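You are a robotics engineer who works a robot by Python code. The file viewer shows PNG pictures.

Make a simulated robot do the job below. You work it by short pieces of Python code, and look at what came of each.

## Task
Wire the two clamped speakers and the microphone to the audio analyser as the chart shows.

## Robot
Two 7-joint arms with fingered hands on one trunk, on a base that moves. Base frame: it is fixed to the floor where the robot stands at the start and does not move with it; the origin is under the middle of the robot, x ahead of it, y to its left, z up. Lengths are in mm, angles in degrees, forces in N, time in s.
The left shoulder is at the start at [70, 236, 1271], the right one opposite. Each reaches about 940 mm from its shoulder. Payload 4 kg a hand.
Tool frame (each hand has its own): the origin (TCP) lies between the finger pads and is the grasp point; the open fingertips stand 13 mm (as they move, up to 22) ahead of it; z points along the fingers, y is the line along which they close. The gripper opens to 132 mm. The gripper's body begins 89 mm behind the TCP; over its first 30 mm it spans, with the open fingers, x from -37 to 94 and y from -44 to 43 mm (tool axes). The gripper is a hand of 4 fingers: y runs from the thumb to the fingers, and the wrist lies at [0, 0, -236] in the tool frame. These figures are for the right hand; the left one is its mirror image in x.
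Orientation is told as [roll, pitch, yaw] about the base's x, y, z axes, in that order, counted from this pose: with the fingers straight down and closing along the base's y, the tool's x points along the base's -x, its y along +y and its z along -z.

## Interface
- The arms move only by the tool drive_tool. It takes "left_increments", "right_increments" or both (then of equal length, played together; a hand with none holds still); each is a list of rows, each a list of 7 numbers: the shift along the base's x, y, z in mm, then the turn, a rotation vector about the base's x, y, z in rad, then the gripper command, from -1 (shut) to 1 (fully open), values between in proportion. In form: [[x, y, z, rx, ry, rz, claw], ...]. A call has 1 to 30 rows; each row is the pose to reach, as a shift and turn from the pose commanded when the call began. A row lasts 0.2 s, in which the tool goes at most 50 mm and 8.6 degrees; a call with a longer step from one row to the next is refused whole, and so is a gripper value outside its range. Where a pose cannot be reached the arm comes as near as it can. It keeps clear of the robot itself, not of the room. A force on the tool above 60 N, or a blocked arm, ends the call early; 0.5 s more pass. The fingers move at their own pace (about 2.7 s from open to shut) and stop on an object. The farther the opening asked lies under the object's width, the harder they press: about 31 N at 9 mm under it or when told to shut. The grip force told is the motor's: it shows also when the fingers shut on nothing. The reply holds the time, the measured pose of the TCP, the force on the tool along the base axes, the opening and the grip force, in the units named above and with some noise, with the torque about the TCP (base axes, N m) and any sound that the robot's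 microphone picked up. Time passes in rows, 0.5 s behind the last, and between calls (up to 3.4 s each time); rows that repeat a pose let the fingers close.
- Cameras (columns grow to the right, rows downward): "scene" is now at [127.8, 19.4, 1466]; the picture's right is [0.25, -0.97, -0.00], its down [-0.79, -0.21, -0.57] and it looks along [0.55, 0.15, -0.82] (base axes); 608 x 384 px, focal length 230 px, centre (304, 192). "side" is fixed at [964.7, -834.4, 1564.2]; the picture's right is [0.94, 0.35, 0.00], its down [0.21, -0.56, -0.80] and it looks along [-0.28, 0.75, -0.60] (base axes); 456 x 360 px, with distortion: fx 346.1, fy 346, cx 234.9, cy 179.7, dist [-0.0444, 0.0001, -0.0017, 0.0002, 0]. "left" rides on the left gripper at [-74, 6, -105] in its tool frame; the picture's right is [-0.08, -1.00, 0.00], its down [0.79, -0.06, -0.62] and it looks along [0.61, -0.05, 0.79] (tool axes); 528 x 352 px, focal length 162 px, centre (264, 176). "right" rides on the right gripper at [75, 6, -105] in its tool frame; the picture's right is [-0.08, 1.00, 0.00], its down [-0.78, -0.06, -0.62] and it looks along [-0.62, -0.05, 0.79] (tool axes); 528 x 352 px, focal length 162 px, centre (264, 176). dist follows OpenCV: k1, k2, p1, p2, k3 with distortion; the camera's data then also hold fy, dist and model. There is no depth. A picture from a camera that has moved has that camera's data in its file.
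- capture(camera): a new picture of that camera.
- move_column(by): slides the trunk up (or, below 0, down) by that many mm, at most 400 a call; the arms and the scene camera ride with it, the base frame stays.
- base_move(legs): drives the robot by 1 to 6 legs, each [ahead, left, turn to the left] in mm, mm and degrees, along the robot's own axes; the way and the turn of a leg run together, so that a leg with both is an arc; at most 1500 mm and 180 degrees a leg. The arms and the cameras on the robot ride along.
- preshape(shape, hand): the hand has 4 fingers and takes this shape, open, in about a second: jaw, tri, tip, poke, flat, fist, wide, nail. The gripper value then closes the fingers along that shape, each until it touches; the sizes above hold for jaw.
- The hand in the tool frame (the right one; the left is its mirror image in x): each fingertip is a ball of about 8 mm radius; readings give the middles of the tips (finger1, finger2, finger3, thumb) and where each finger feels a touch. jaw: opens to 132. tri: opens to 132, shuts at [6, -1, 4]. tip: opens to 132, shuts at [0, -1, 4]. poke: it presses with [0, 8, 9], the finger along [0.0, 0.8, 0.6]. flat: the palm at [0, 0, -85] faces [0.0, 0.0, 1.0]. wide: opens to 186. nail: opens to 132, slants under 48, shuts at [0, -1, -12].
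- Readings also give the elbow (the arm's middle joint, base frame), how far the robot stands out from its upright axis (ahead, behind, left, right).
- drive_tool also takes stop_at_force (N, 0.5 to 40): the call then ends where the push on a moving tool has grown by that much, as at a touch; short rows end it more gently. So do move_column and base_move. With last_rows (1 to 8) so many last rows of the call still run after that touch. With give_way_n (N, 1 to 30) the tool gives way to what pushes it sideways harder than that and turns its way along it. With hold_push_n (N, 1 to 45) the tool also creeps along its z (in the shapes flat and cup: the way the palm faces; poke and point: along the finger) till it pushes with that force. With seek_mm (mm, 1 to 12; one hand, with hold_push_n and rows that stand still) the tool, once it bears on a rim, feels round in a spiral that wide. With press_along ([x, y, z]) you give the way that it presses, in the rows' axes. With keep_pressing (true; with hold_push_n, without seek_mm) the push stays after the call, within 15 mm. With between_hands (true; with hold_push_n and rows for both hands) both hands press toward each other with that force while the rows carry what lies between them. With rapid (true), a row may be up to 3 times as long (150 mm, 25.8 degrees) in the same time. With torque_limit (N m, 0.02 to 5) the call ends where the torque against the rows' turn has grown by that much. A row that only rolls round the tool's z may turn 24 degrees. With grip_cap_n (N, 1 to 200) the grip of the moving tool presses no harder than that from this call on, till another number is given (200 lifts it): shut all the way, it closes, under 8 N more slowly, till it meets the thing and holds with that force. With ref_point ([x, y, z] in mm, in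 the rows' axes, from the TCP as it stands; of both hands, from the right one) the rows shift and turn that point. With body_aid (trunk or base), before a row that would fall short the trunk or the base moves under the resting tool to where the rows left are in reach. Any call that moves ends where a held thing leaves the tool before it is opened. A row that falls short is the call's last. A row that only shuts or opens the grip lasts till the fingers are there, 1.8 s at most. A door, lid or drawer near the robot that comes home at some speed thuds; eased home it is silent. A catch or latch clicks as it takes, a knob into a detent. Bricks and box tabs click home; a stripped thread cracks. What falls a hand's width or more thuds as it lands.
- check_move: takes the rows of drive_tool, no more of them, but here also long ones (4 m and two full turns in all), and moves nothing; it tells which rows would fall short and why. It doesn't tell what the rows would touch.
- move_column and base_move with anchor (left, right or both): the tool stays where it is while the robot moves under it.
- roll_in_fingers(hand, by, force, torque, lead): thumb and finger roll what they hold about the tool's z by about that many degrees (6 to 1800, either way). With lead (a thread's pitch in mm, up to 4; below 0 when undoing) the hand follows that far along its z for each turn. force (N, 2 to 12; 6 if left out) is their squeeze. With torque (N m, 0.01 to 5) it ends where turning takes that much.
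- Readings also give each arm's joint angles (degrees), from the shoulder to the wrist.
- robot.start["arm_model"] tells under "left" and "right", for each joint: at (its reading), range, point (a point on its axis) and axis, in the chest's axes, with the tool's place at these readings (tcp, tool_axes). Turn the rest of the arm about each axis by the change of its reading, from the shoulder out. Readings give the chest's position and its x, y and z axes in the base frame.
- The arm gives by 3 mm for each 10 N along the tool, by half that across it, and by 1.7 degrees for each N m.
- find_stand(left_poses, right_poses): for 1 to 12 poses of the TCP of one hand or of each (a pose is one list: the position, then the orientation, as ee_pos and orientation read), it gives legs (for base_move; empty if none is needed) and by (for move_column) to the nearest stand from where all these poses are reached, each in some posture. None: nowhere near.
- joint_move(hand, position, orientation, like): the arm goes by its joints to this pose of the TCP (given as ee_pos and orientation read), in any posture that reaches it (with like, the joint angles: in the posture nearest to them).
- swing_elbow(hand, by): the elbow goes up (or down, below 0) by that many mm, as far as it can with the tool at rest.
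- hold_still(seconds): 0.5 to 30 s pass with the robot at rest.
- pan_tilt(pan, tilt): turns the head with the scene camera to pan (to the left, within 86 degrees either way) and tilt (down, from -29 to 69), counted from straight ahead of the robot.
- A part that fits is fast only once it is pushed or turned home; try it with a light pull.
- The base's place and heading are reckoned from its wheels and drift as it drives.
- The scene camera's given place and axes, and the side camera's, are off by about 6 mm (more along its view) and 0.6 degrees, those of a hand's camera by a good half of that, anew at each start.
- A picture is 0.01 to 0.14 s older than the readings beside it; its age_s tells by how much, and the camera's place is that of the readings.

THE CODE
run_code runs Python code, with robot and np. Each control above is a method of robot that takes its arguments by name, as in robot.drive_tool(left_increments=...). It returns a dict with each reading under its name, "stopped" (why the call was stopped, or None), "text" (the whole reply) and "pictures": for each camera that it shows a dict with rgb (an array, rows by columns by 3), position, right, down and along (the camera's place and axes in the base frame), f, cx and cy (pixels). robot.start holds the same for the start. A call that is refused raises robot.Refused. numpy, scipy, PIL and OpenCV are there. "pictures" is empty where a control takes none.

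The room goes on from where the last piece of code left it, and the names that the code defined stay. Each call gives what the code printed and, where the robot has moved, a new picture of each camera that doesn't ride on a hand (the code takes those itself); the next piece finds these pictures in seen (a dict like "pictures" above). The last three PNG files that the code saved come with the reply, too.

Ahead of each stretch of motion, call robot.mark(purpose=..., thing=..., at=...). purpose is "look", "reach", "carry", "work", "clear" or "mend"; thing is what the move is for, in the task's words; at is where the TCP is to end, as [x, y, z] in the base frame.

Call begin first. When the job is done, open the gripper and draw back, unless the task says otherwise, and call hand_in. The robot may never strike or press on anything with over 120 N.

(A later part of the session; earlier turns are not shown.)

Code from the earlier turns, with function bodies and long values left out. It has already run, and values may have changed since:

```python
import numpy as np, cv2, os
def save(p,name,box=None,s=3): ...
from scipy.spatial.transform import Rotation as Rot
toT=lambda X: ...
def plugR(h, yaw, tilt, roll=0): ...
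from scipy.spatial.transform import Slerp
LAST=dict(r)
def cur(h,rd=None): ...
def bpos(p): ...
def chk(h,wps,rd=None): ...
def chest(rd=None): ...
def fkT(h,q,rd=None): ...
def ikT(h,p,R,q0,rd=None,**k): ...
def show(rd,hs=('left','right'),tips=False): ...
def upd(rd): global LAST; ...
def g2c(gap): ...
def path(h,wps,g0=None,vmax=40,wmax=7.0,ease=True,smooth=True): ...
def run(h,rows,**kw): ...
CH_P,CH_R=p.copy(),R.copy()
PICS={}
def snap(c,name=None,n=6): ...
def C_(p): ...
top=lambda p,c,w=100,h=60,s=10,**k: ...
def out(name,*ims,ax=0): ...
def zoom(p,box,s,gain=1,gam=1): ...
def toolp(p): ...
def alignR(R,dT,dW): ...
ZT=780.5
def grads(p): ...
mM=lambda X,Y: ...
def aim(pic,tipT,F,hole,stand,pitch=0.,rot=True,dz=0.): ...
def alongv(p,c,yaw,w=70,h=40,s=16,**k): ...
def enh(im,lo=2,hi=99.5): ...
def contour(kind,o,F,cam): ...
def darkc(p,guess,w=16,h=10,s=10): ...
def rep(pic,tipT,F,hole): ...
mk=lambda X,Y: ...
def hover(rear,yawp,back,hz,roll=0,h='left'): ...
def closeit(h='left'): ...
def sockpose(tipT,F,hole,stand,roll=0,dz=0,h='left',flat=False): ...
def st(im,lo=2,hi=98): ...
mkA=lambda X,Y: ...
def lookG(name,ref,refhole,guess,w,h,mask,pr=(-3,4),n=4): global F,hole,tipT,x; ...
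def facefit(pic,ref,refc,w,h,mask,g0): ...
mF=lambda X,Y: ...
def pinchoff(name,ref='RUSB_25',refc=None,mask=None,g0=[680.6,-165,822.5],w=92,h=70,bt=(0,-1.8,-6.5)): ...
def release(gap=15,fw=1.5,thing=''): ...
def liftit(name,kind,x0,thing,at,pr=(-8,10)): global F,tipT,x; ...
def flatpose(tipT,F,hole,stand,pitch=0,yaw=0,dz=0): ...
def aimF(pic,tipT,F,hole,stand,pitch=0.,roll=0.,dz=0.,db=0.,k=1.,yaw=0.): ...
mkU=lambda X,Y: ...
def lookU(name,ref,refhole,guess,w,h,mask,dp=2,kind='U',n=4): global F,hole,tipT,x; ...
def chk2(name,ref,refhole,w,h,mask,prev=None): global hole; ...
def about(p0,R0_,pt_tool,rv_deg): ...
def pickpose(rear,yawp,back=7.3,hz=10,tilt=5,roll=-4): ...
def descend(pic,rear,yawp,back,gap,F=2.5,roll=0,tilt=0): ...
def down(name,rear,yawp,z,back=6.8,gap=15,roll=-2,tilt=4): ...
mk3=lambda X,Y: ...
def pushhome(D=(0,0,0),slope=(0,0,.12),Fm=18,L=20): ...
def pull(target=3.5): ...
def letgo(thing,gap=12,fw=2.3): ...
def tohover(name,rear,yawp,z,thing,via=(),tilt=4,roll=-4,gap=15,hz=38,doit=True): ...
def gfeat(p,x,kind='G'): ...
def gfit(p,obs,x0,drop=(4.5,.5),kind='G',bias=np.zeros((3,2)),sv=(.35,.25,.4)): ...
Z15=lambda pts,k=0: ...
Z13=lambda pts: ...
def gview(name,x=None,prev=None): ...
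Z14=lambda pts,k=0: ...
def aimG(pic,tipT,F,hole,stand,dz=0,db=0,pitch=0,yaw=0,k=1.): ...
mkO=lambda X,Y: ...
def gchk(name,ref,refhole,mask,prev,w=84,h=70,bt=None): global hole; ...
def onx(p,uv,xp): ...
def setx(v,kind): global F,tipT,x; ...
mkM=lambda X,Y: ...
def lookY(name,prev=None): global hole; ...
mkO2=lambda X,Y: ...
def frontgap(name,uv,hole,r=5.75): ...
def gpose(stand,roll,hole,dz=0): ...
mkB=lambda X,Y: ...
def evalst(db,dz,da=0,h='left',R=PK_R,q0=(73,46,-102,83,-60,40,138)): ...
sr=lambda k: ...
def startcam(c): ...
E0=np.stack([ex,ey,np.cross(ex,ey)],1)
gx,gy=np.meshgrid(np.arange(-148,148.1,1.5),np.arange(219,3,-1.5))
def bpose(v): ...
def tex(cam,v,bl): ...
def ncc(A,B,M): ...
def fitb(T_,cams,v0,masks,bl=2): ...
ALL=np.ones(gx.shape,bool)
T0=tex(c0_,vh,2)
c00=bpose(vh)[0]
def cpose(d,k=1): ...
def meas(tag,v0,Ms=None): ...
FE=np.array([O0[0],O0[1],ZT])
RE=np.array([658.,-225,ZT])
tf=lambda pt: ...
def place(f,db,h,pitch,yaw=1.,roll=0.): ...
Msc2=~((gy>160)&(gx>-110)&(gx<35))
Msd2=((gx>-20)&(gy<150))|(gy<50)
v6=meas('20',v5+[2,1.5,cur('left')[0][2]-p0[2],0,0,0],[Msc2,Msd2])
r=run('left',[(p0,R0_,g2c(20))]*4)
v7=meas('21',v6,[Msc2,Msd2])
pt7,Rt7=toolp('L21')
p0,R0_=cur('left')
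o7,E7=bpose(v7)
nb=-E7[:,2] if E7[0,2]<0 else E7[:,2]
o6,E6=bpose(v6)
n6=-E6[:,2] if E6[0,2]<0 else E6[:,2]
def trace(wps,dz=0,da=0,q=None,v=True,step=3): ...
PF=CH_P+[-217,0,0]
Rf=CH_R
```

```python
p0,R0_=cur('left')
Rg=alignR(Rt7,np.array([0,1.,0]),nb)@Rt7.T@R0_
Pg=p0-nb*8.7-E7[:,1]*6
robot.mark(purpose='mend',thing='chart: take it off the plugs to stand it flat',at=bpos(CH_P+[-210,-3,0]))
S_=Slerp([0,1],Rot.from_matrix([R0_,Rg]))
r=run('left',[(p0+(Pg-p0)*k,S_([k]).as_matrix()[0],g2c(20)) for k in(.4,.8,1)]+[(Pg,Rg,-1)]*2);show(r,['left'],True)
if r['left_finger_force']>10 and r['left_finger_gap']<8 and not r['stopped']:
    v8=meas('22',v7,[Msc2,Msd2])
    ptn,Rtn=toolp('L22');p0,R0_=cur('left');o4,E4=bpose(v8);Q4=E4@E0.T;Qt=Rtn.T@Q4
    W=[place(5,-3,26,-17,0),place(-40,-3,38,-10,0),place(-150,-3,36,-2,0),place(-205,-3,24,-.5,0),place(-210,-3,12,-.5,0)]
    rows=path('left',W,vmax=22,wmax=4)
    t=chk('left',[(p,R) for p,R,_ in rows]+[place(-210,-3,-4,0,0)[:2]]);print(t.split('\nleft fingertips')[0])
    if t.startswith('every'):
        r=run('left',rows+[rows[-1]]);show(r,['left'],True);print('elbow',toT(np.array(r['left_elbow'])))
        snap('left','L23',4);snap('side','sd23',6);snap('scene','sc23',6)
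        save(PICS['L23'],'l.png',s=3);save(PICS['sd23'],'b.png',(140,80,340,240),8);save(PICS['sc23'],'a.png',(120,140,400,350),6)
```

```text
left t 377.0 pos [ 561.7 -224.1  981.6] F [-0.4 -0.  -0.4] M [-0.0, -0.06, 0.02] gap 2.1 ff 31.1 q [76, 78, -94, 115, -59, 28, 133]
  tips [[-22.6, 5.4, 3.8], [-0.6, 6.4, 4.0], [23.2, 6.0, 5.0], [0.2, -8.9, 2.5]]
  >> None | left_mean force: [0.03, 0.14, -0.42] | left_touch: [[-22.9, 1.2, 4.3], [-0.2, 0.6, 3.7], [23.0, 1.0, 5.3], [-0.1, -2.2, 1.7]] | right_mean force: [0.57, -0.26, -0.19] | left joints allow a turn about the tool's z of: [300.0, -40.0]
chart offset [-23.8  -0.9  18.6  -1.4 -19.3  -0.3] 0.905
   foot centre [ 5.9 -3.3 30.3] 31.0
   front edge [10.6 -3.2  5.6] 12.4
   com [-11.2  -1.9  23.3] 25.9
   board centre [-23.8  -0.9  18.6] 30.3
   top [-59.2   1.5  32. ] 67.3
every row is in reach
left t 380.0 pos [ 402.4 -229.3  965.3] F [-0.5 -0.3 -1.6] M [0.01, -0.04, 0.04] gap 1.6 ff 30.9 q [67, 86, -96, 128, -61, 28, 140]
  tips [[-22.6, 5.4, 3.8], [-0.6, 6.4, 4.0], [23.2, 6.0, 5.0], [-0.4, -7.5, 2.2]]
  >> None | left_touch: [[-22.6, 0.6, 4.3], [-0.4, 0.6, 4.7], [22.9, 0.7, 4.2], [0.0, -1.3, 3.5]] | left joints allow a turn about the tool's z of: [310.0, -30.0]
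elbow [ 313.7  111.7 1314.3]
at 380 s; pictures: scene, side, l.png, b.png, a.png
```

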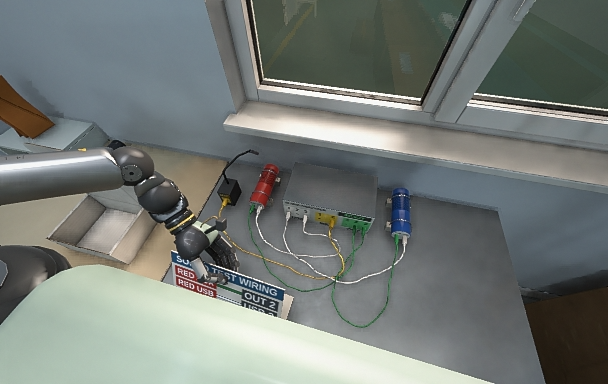

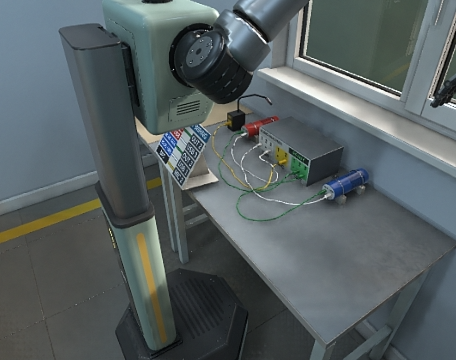

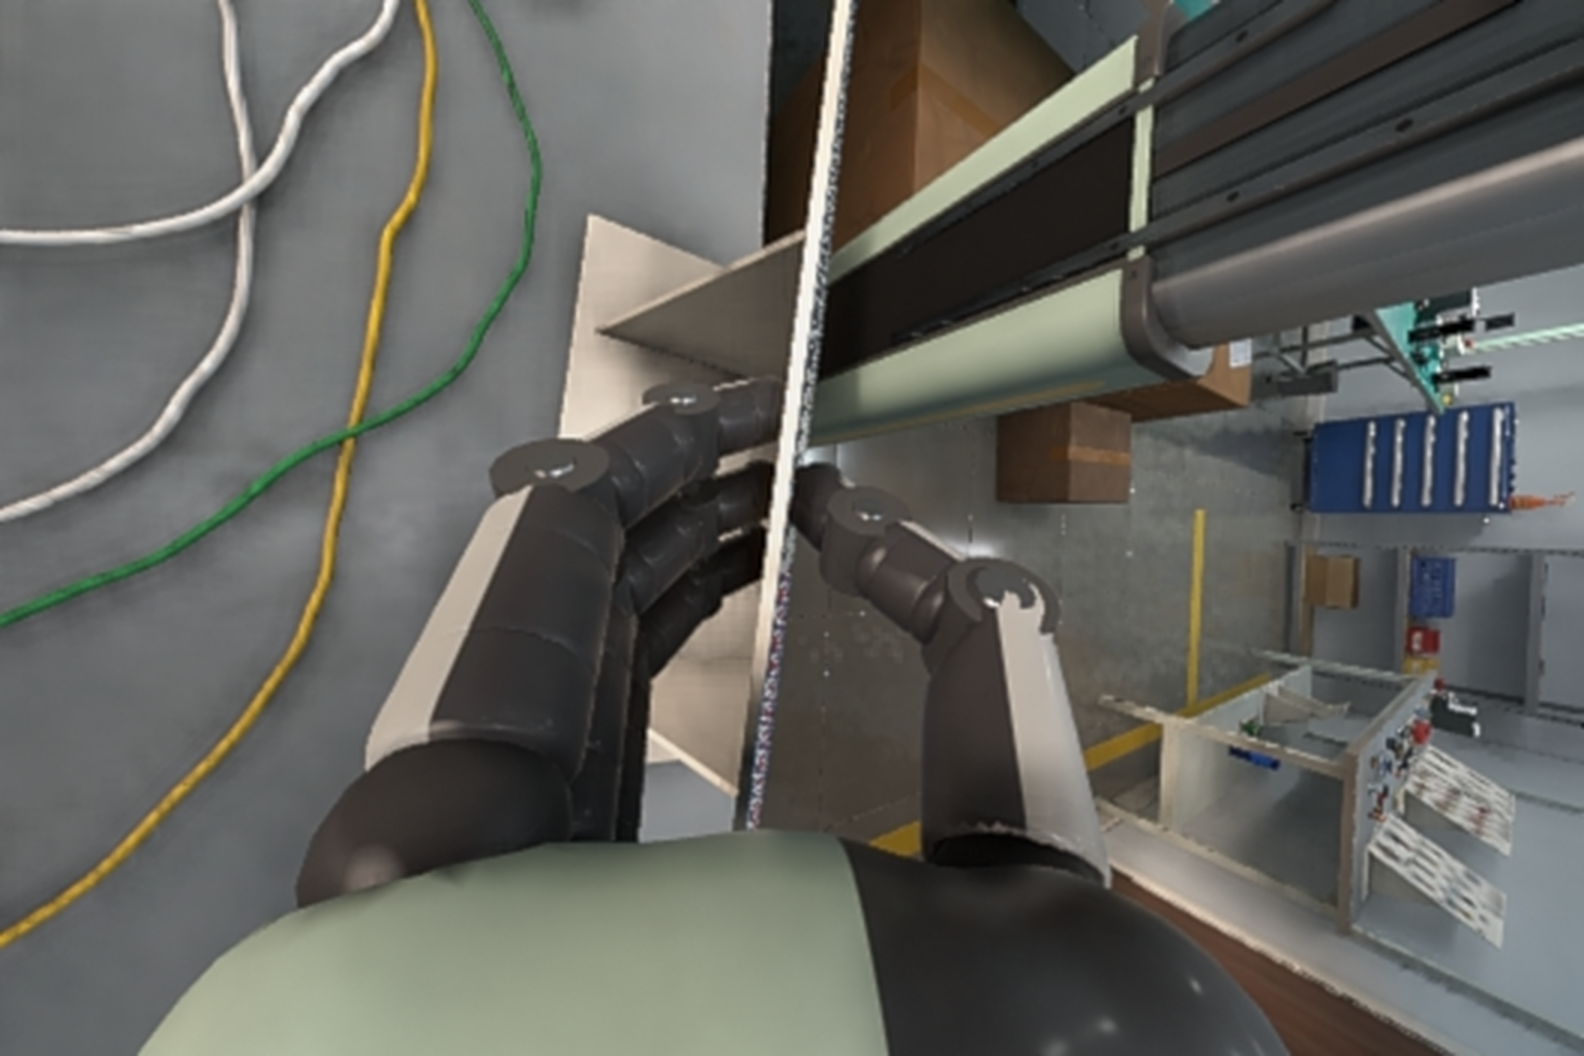

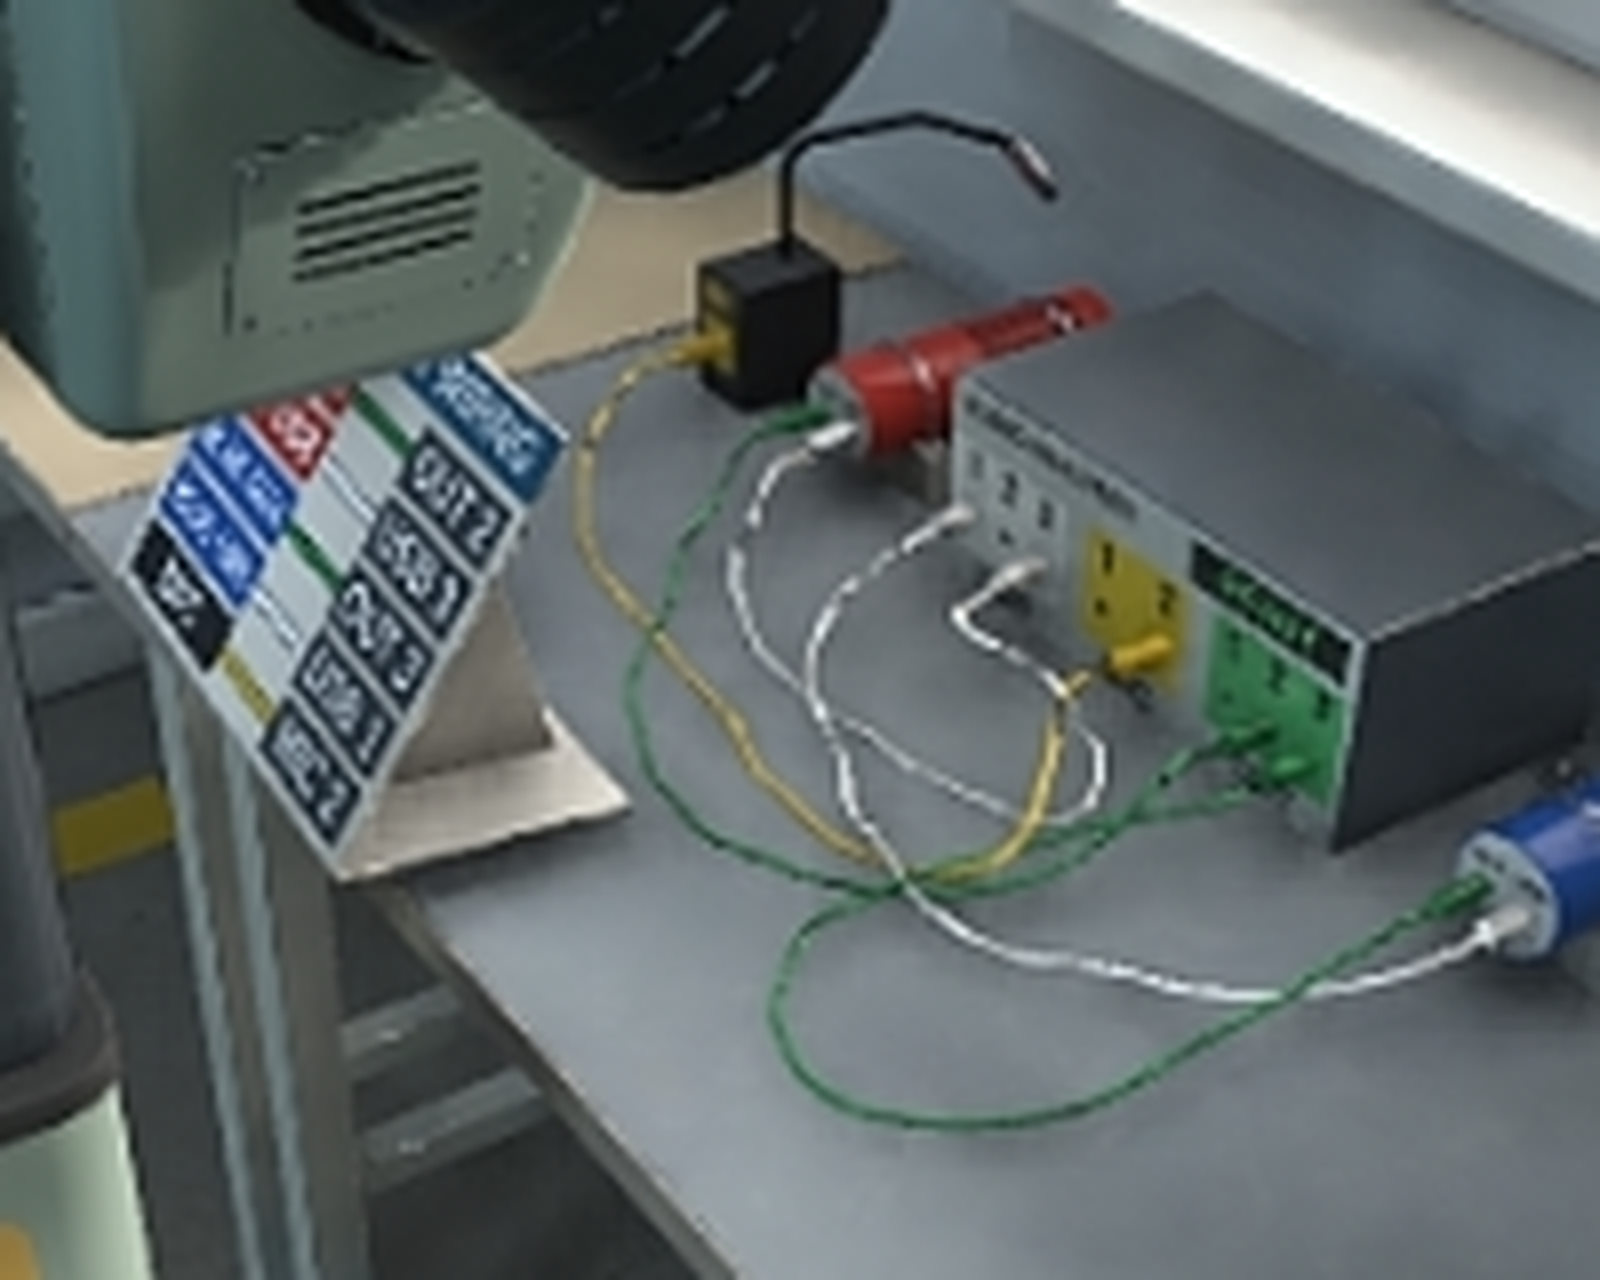

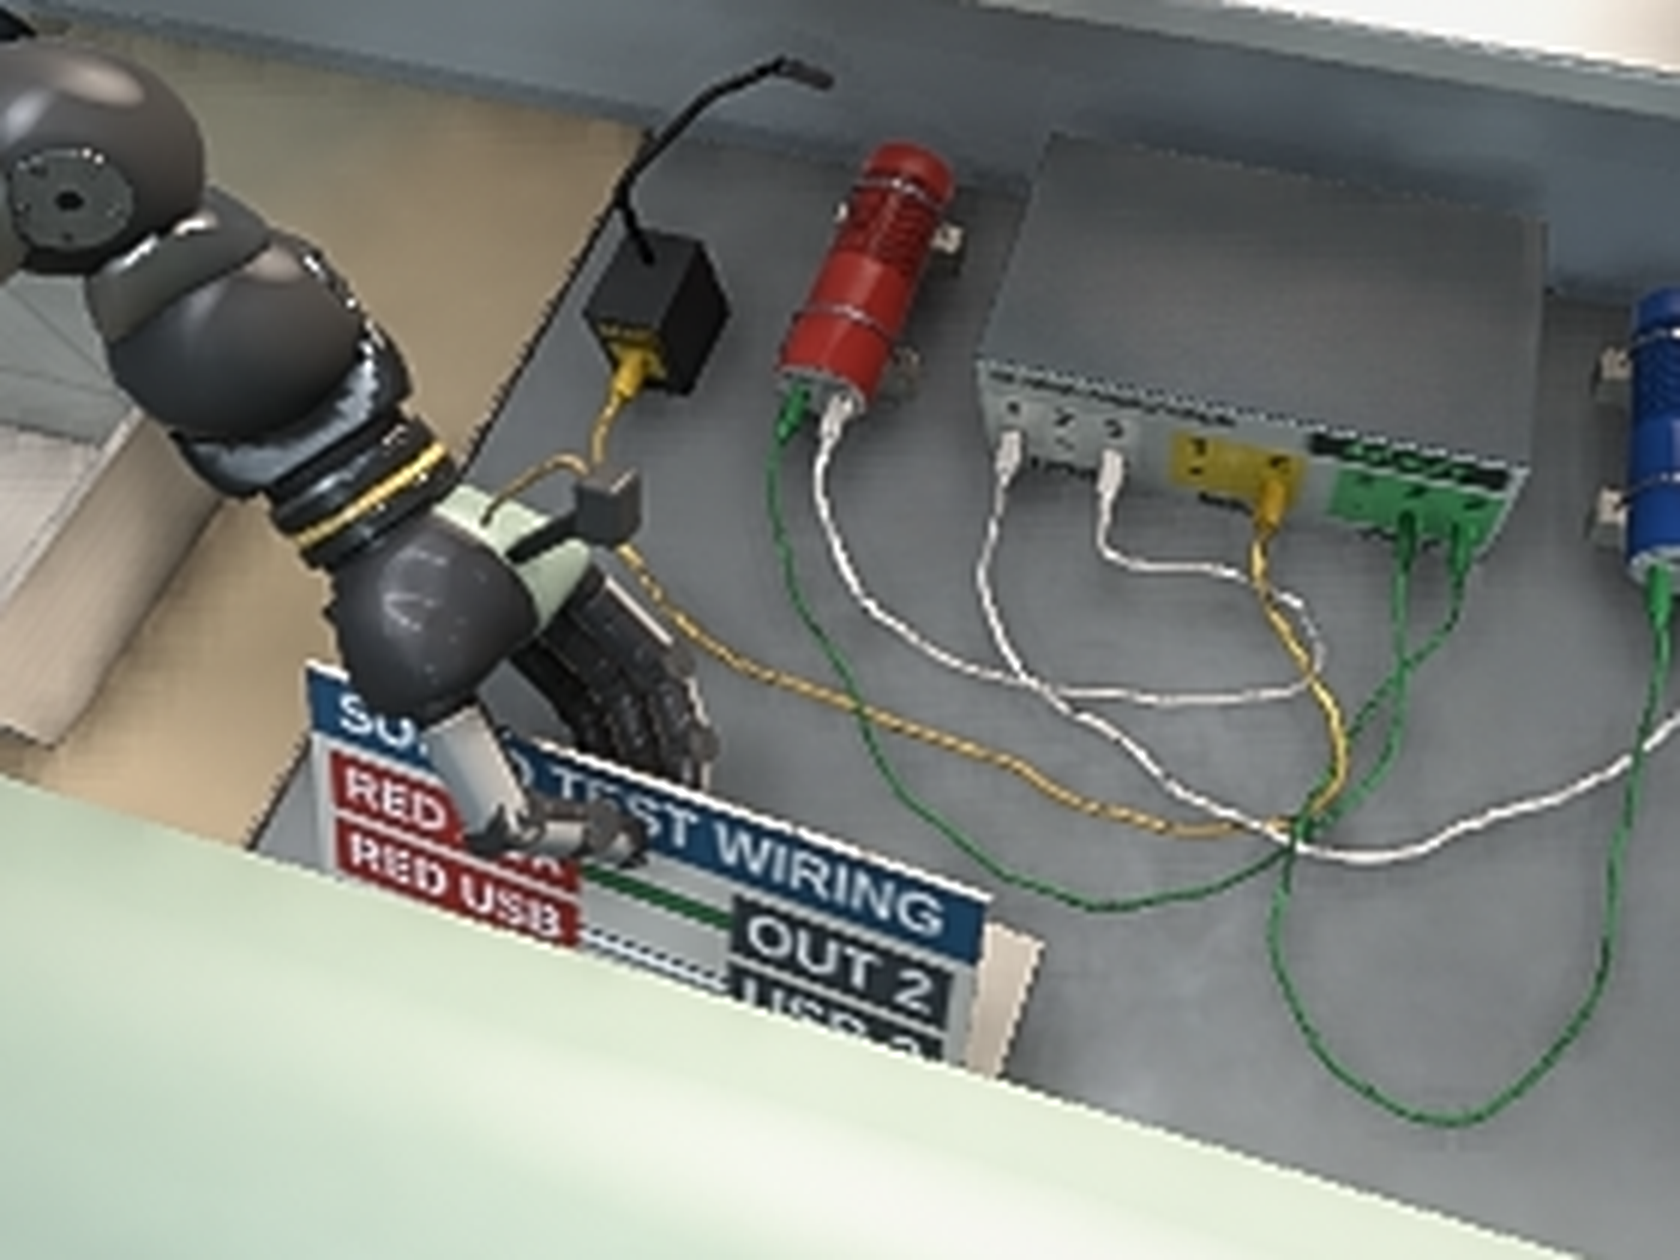

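```python
Msc3=(gy>135+(gx+150)*.03)&~((gx>-115)&(gx<10));Msd3=(gx>0)|(gy<120)
v=np.array([-216,-5,12,0,2,-1.])
for i in range(2): v,s_=fitb(T0,[C_('sc23'),C_('sd23')],v,[Msc3,Msd3])
v9=v;print(v9.round(1),s_)
o,E=bpose(v9);Q=E@E0.T
for k,pt in(('FE',FE),('RE',RE),('RR',np.array([653.9,-375.6,ZT])),('RL',np.array([662.5,-74.7,ZT]))): print(k,(o+Q@(pt-c00)).round(1))
out('y.png',top(C_('L23'),(440,-330,790),200,120,8))
out('z.png',*[zoom(PICS[n],(212,108,300,172),11,gam=.8) for n in('sd13','sd23')],ax=1)
out('x.png',*[zoom(PICS[n],(212,188,322,232),16,gam=.8) for n in('sc13','sc23')])
```

```text
[-216.3   -2.2   15.6   -1.3    4.3   -3. ] 0.9245599
FE [ 286.  -223.1  800.4]
RE [ 434.1 -234.1  789.4]
RR [ 422.3 -384.2  793.5]
RL [446.4 -84.3 785.4]
at 380 s; pictures: y.png, z.png, x.png
```

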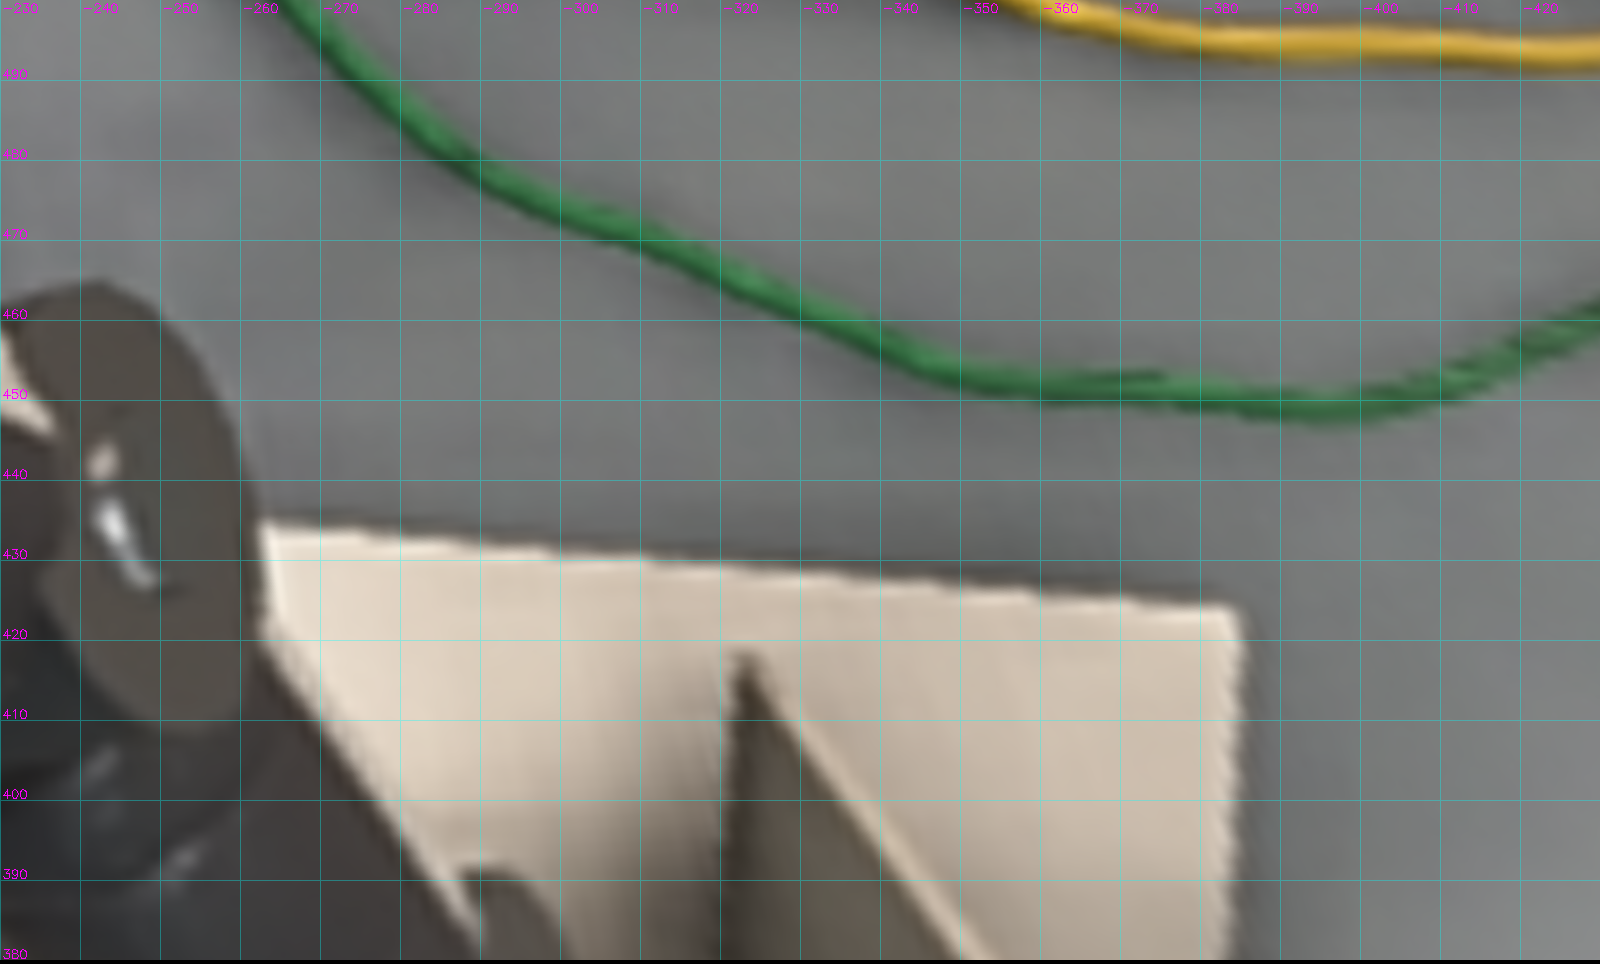

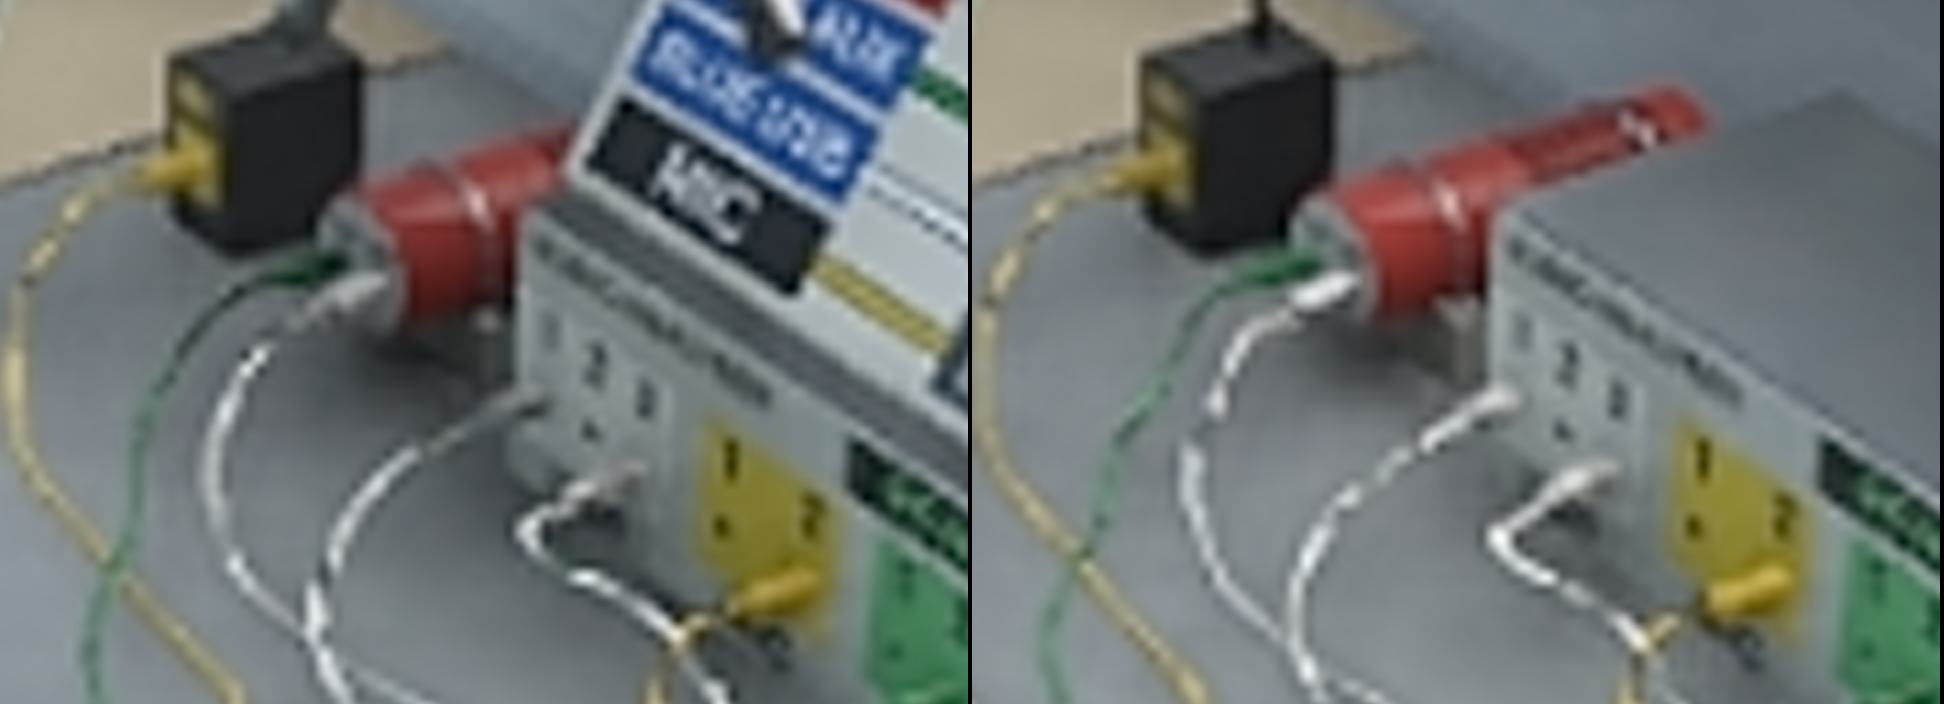

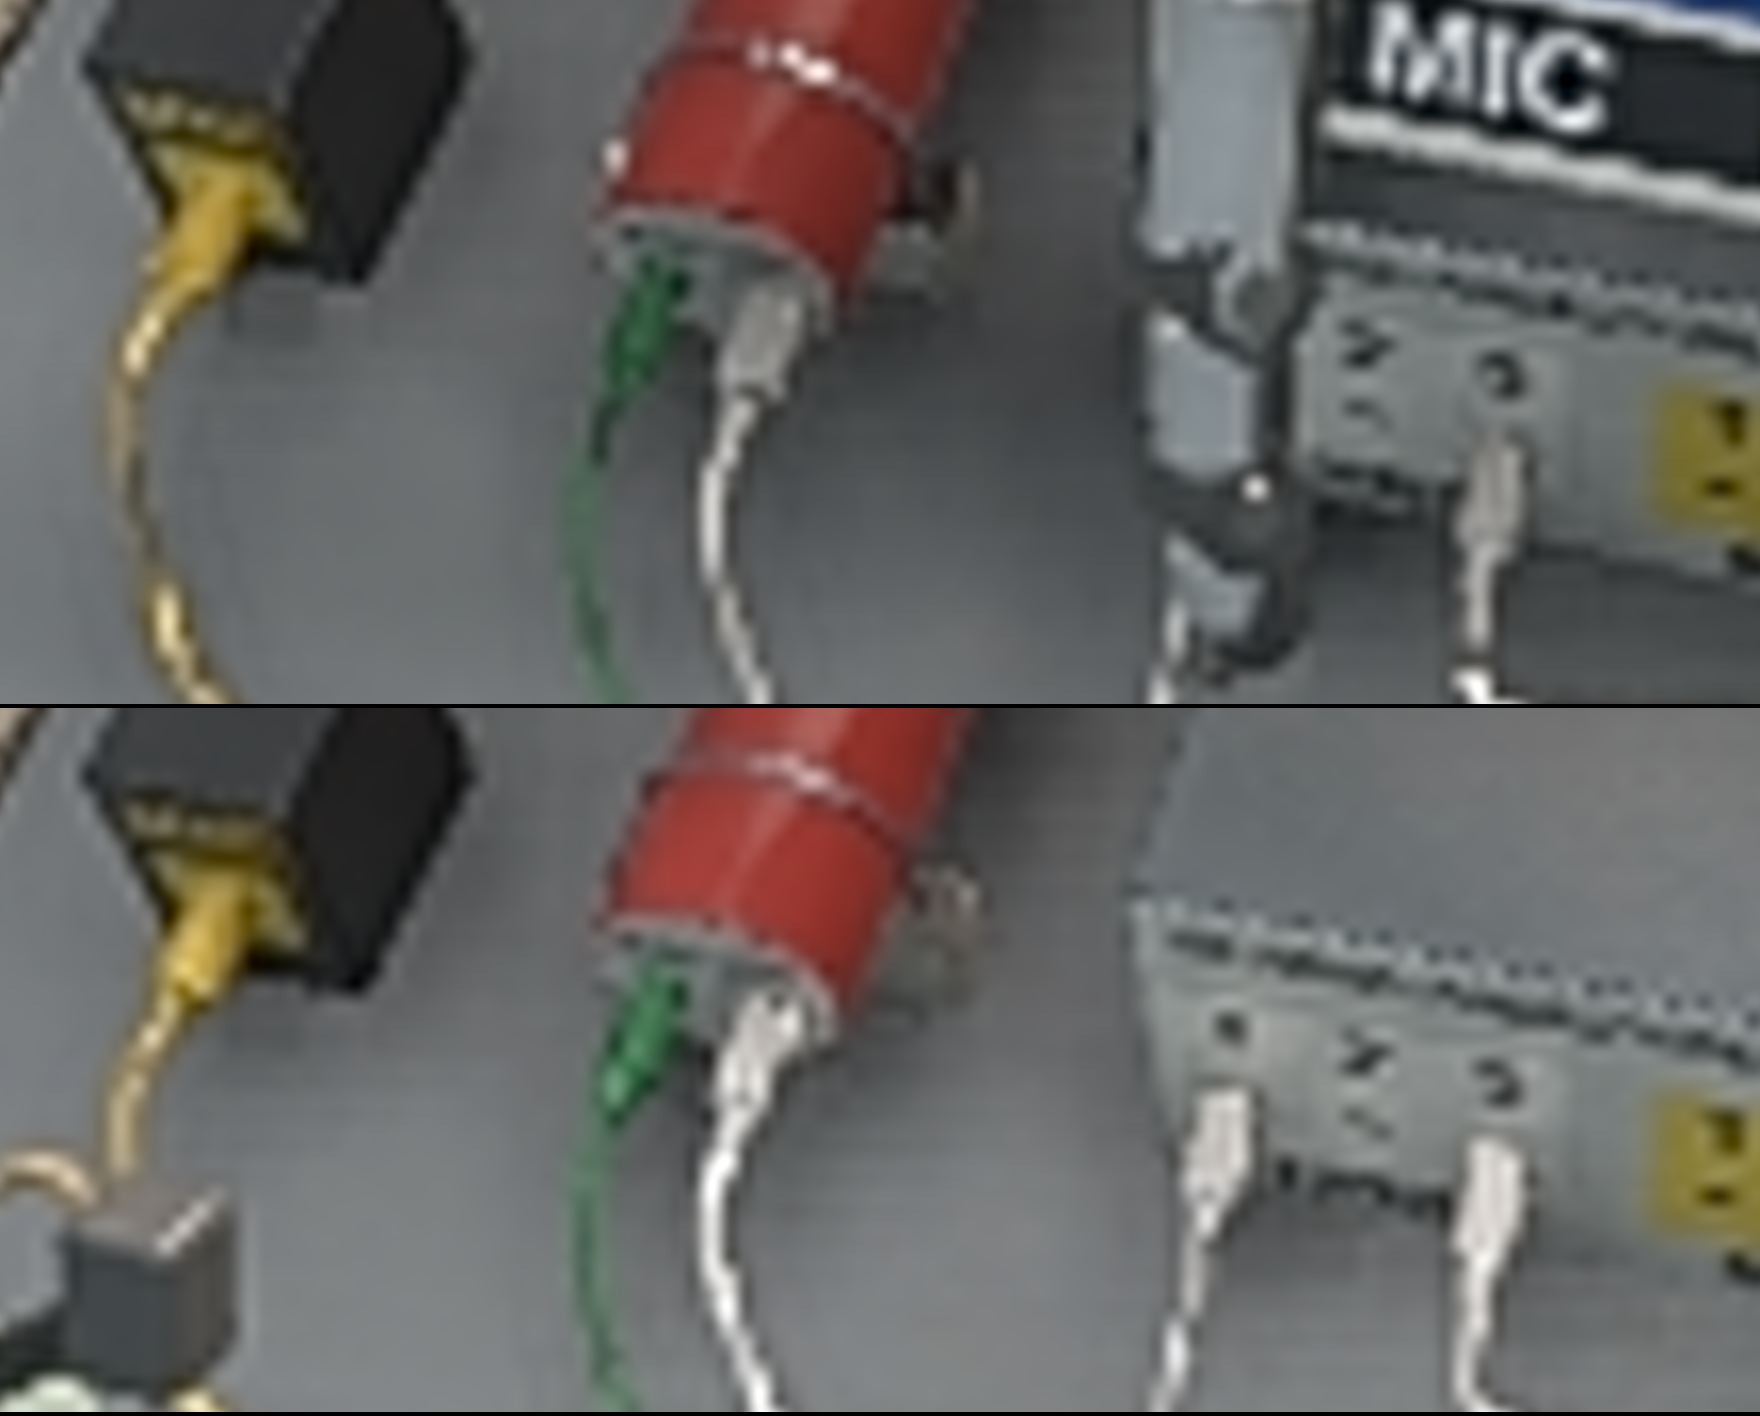

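```python
ptn,Rtn=toolp('L23');p0,R0_=cur('left');o4,E4=bpose(v9);Q4=E4@E0.T;Qt=Rtn.T@Q4
rows=path('left',[place(-213,-3,7,0,0)],vmax=6,wmax=2.2,ease=False)+[place(-213,-3,h,0,0) for h in(5,3.5,2,.5,-1,-2.5,-4,-5.5)]
robot.mark(purpose='mend',thing='chart: stand it flat before the cords',at=bpos(rows[-4][0]))
r=run('left',rows,stop_at_force=2.5);show(r,['left'],True)
def meas2(tag,v0,Ms):
    snap('left','L'+tag,4);snap('side','sd'+tag,6);snap('scene','sc'+tag,6);v=np.array(v0,float)
    cams=[(C_(n+tag),M) for n,M in zip(('sc','sd'),Ms) if M is not None]
    for i in range(2): v,s_=fitb(T0,[c for c,_ in cams],v,[M for _,M in cams])
    print('chart offset',v.round(1),round(s_,3));o,E=bpose(v);Q=E@E0.T
    for k,pt in(('FE',FE),('RE',RE),('RR',np.array([653.9,-375.6,ZT])),('RL',np.array([662.5,-74.7,ZT]))): print(' ',k,(o+Q@(pt-c00)).round(1),end='')
    print();return v
v10=meas2('24',[-213,-3,0,0,0,0],[Msc3,Msd3])
out('y.png',top(C_('L24'),(440,-330,783),200,120,8));save(PICS['sd24'],'b.png',(140,110,260,210),12)
```

```text
left t 382.4 pos [ 399.5 -227.7  955.1] F [-0.2 -0.1 -0.7] M [-0.02, -0.05, -0.01] gap 1.4 ff 31.2 q [65, 89, -97, 132, -56, 23, 140]
  tips [[-22.6, 5.4, 3.8], [-0.6, 6.4, 4.0], [23.2, 6.0, 5.0], [-0.4, -7.5, 2.2]]
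  >> stopped in row 9 (left hand): the force on the tool changed by as much as was asked; the commanded pose now lies on the row's line, as far along as the tool got | left_touch: [[-22.2, 0.6, 4.4], [-0.2, 0.5, 4.3], [23.2, 0.6, 3.9], [0.1, -2.2, 3.1]] | left joints allow a turn about the tool's z of: [310.0, -30.0] | stopped in row 9 (left hand): the force on the tool changed by as much as was asked; the commanded pose now lies on the row's line, as far along as the tool got
chart offset [-213.2   -4.     2.4   -0.1    0.2    0.2] 0.938
  FE [ 295.5 -226.3  783.1]  RE [ 444.4 -228.8  782.5]  RR [ 440.9 -379.4  782.8]  RL [448.3 -78.4 782.2]
at 382 s; pictures: scene, side, y.png, b.png
```

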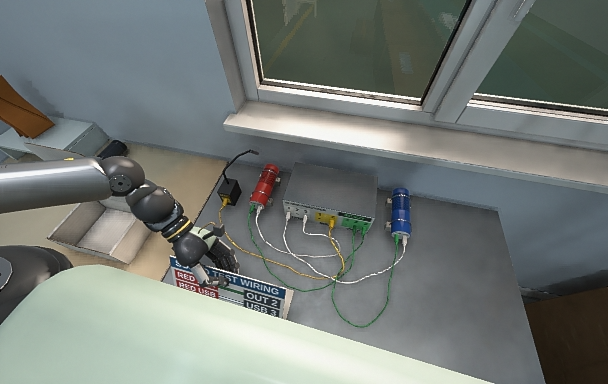

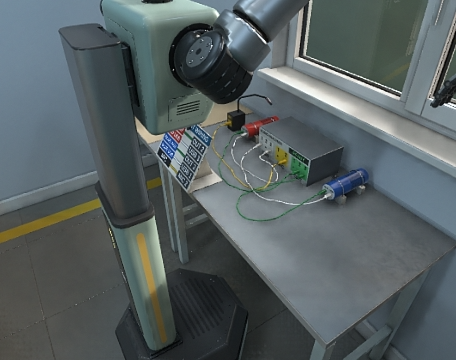

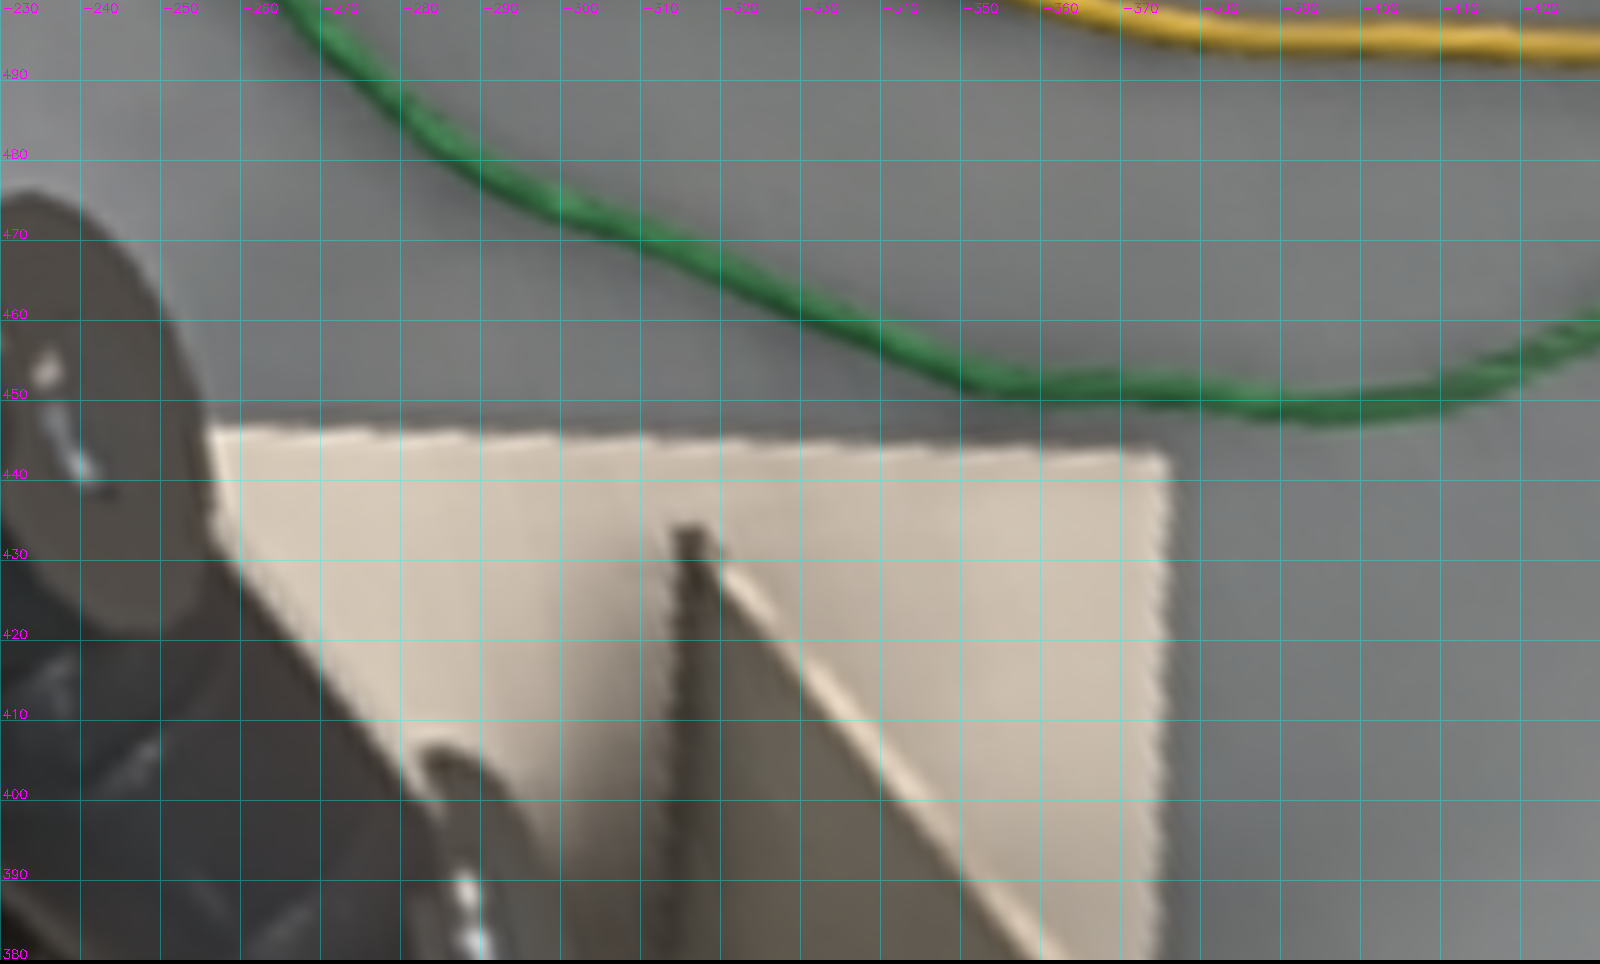

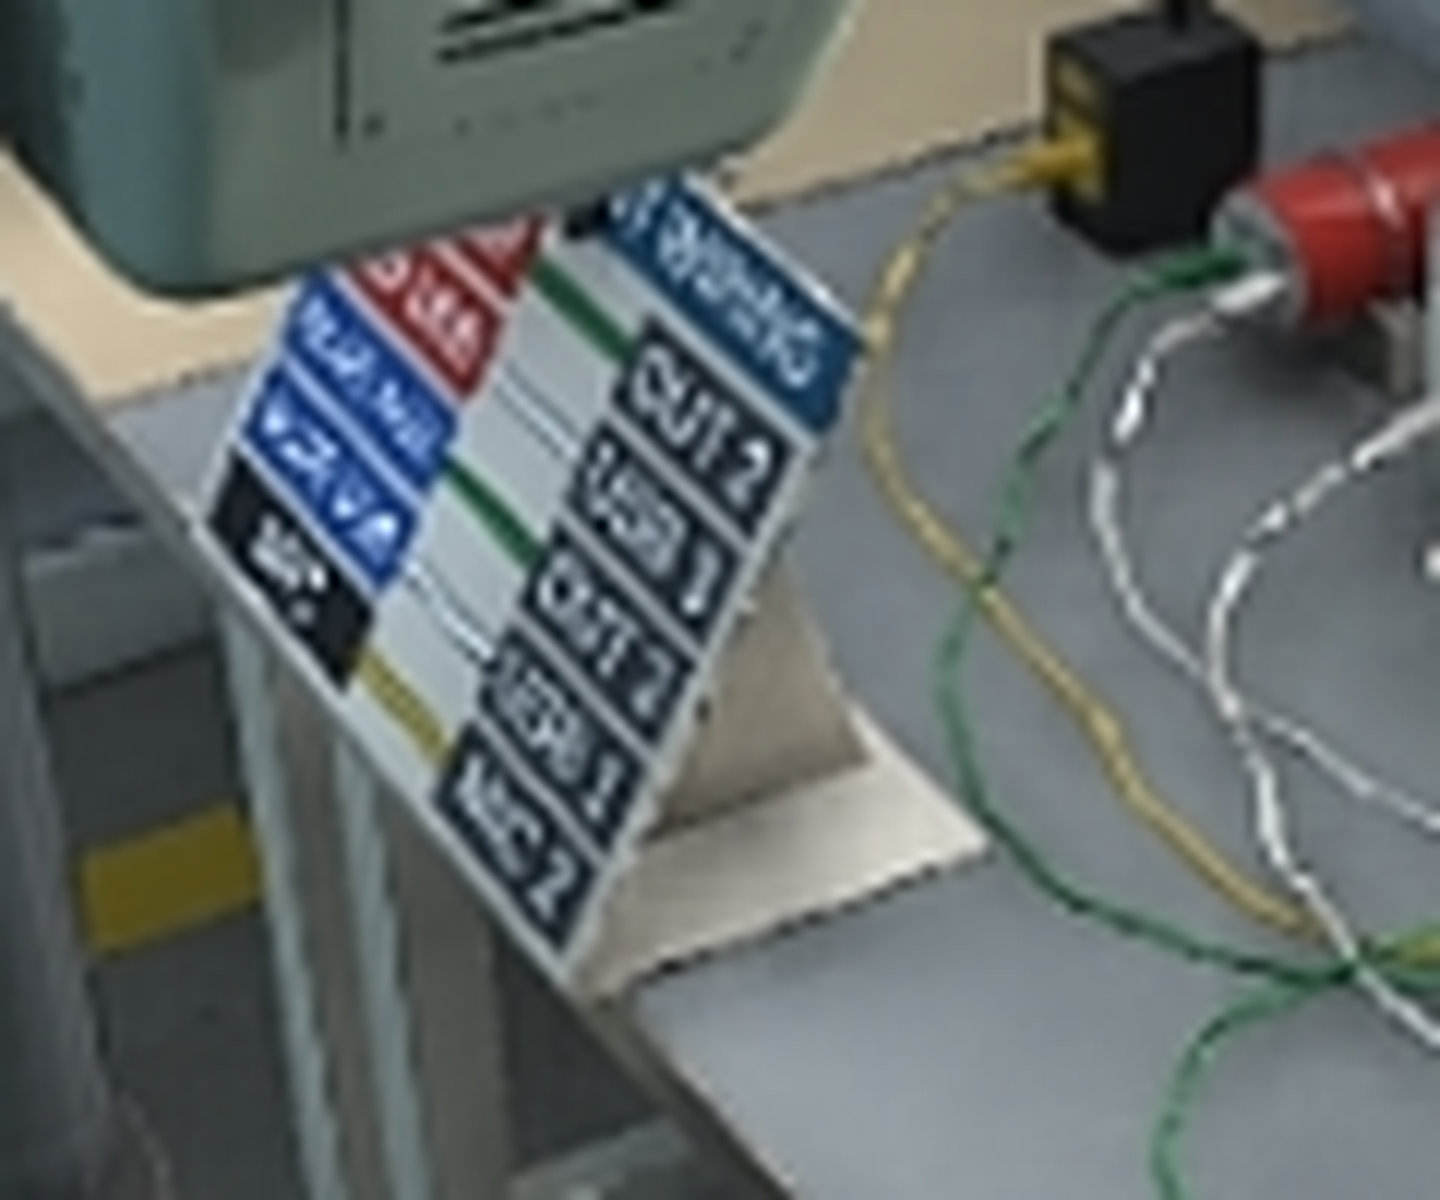

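```python
p0,R0_=cur('left')
robot.mark(purpose='clear',thing='chart',at=bpos(p0+[0,0,120]))
r=run('left',[(p0,R0_,1)]);show(r,['left'],True)
if r['left_finger_gap']>85:
    r=upd(robot.move_column(by=118));show(r,['left'],True);print(chest()[0])
    v11=meas2('25',v10,[None,ALL])
    save(PICS['sd25'],'b.png',(120,60,320,240),8)
```

```text
left t 385.5 pos [ 402.8 -227.5  953.3] F [ 0.6  0.4 -0.9] M [0.01, -0.03, -0.02] gap 130.5 ff 0.1 q [65, 89, -97, 131, -56, 23, 140]
  tips [[-23.9, 73.4, 5.2], [-0.5, 73.5, 5.3], [23.9, 73.9, 5.0], [-0.3, -74.2, 3.0]]
  >> None | left_mean force: [-0.01, -0.01, 0.1] | right_mean force: [-0.08, 0.04, -0.06] | left joints allow a turn about the tool's z of: [310.0, -30.0]
left t 387.5 pos [ 402.5 -226.6 1071. ] F [-0.2 -0.1  0.3] M [0.02, 0.01, -0.01] gap 131.0 ff 0.1 q [67, 89, -99, 131, -56, 23, 140]
  tips [[-23.9, 73.4, 5.2], [-0.5, 73.5, 5.3], [23.9, 73.9, 5.0], [0.4, -76.7, 3.4]]
[ 182.5 -462.9 1455.1]
chart offset [-213.9   -4.     2.3   -0.    -0.1    0.4] 0.934
  FE [ 295.4 -226.3  782.7]  RE [ 444.3 -228.4  783.1]  RR [ 441.1 -379.   783.1]  RL [447.9 -78.1 783. ]
at 388 s; pictures: scene, side, b.png
```

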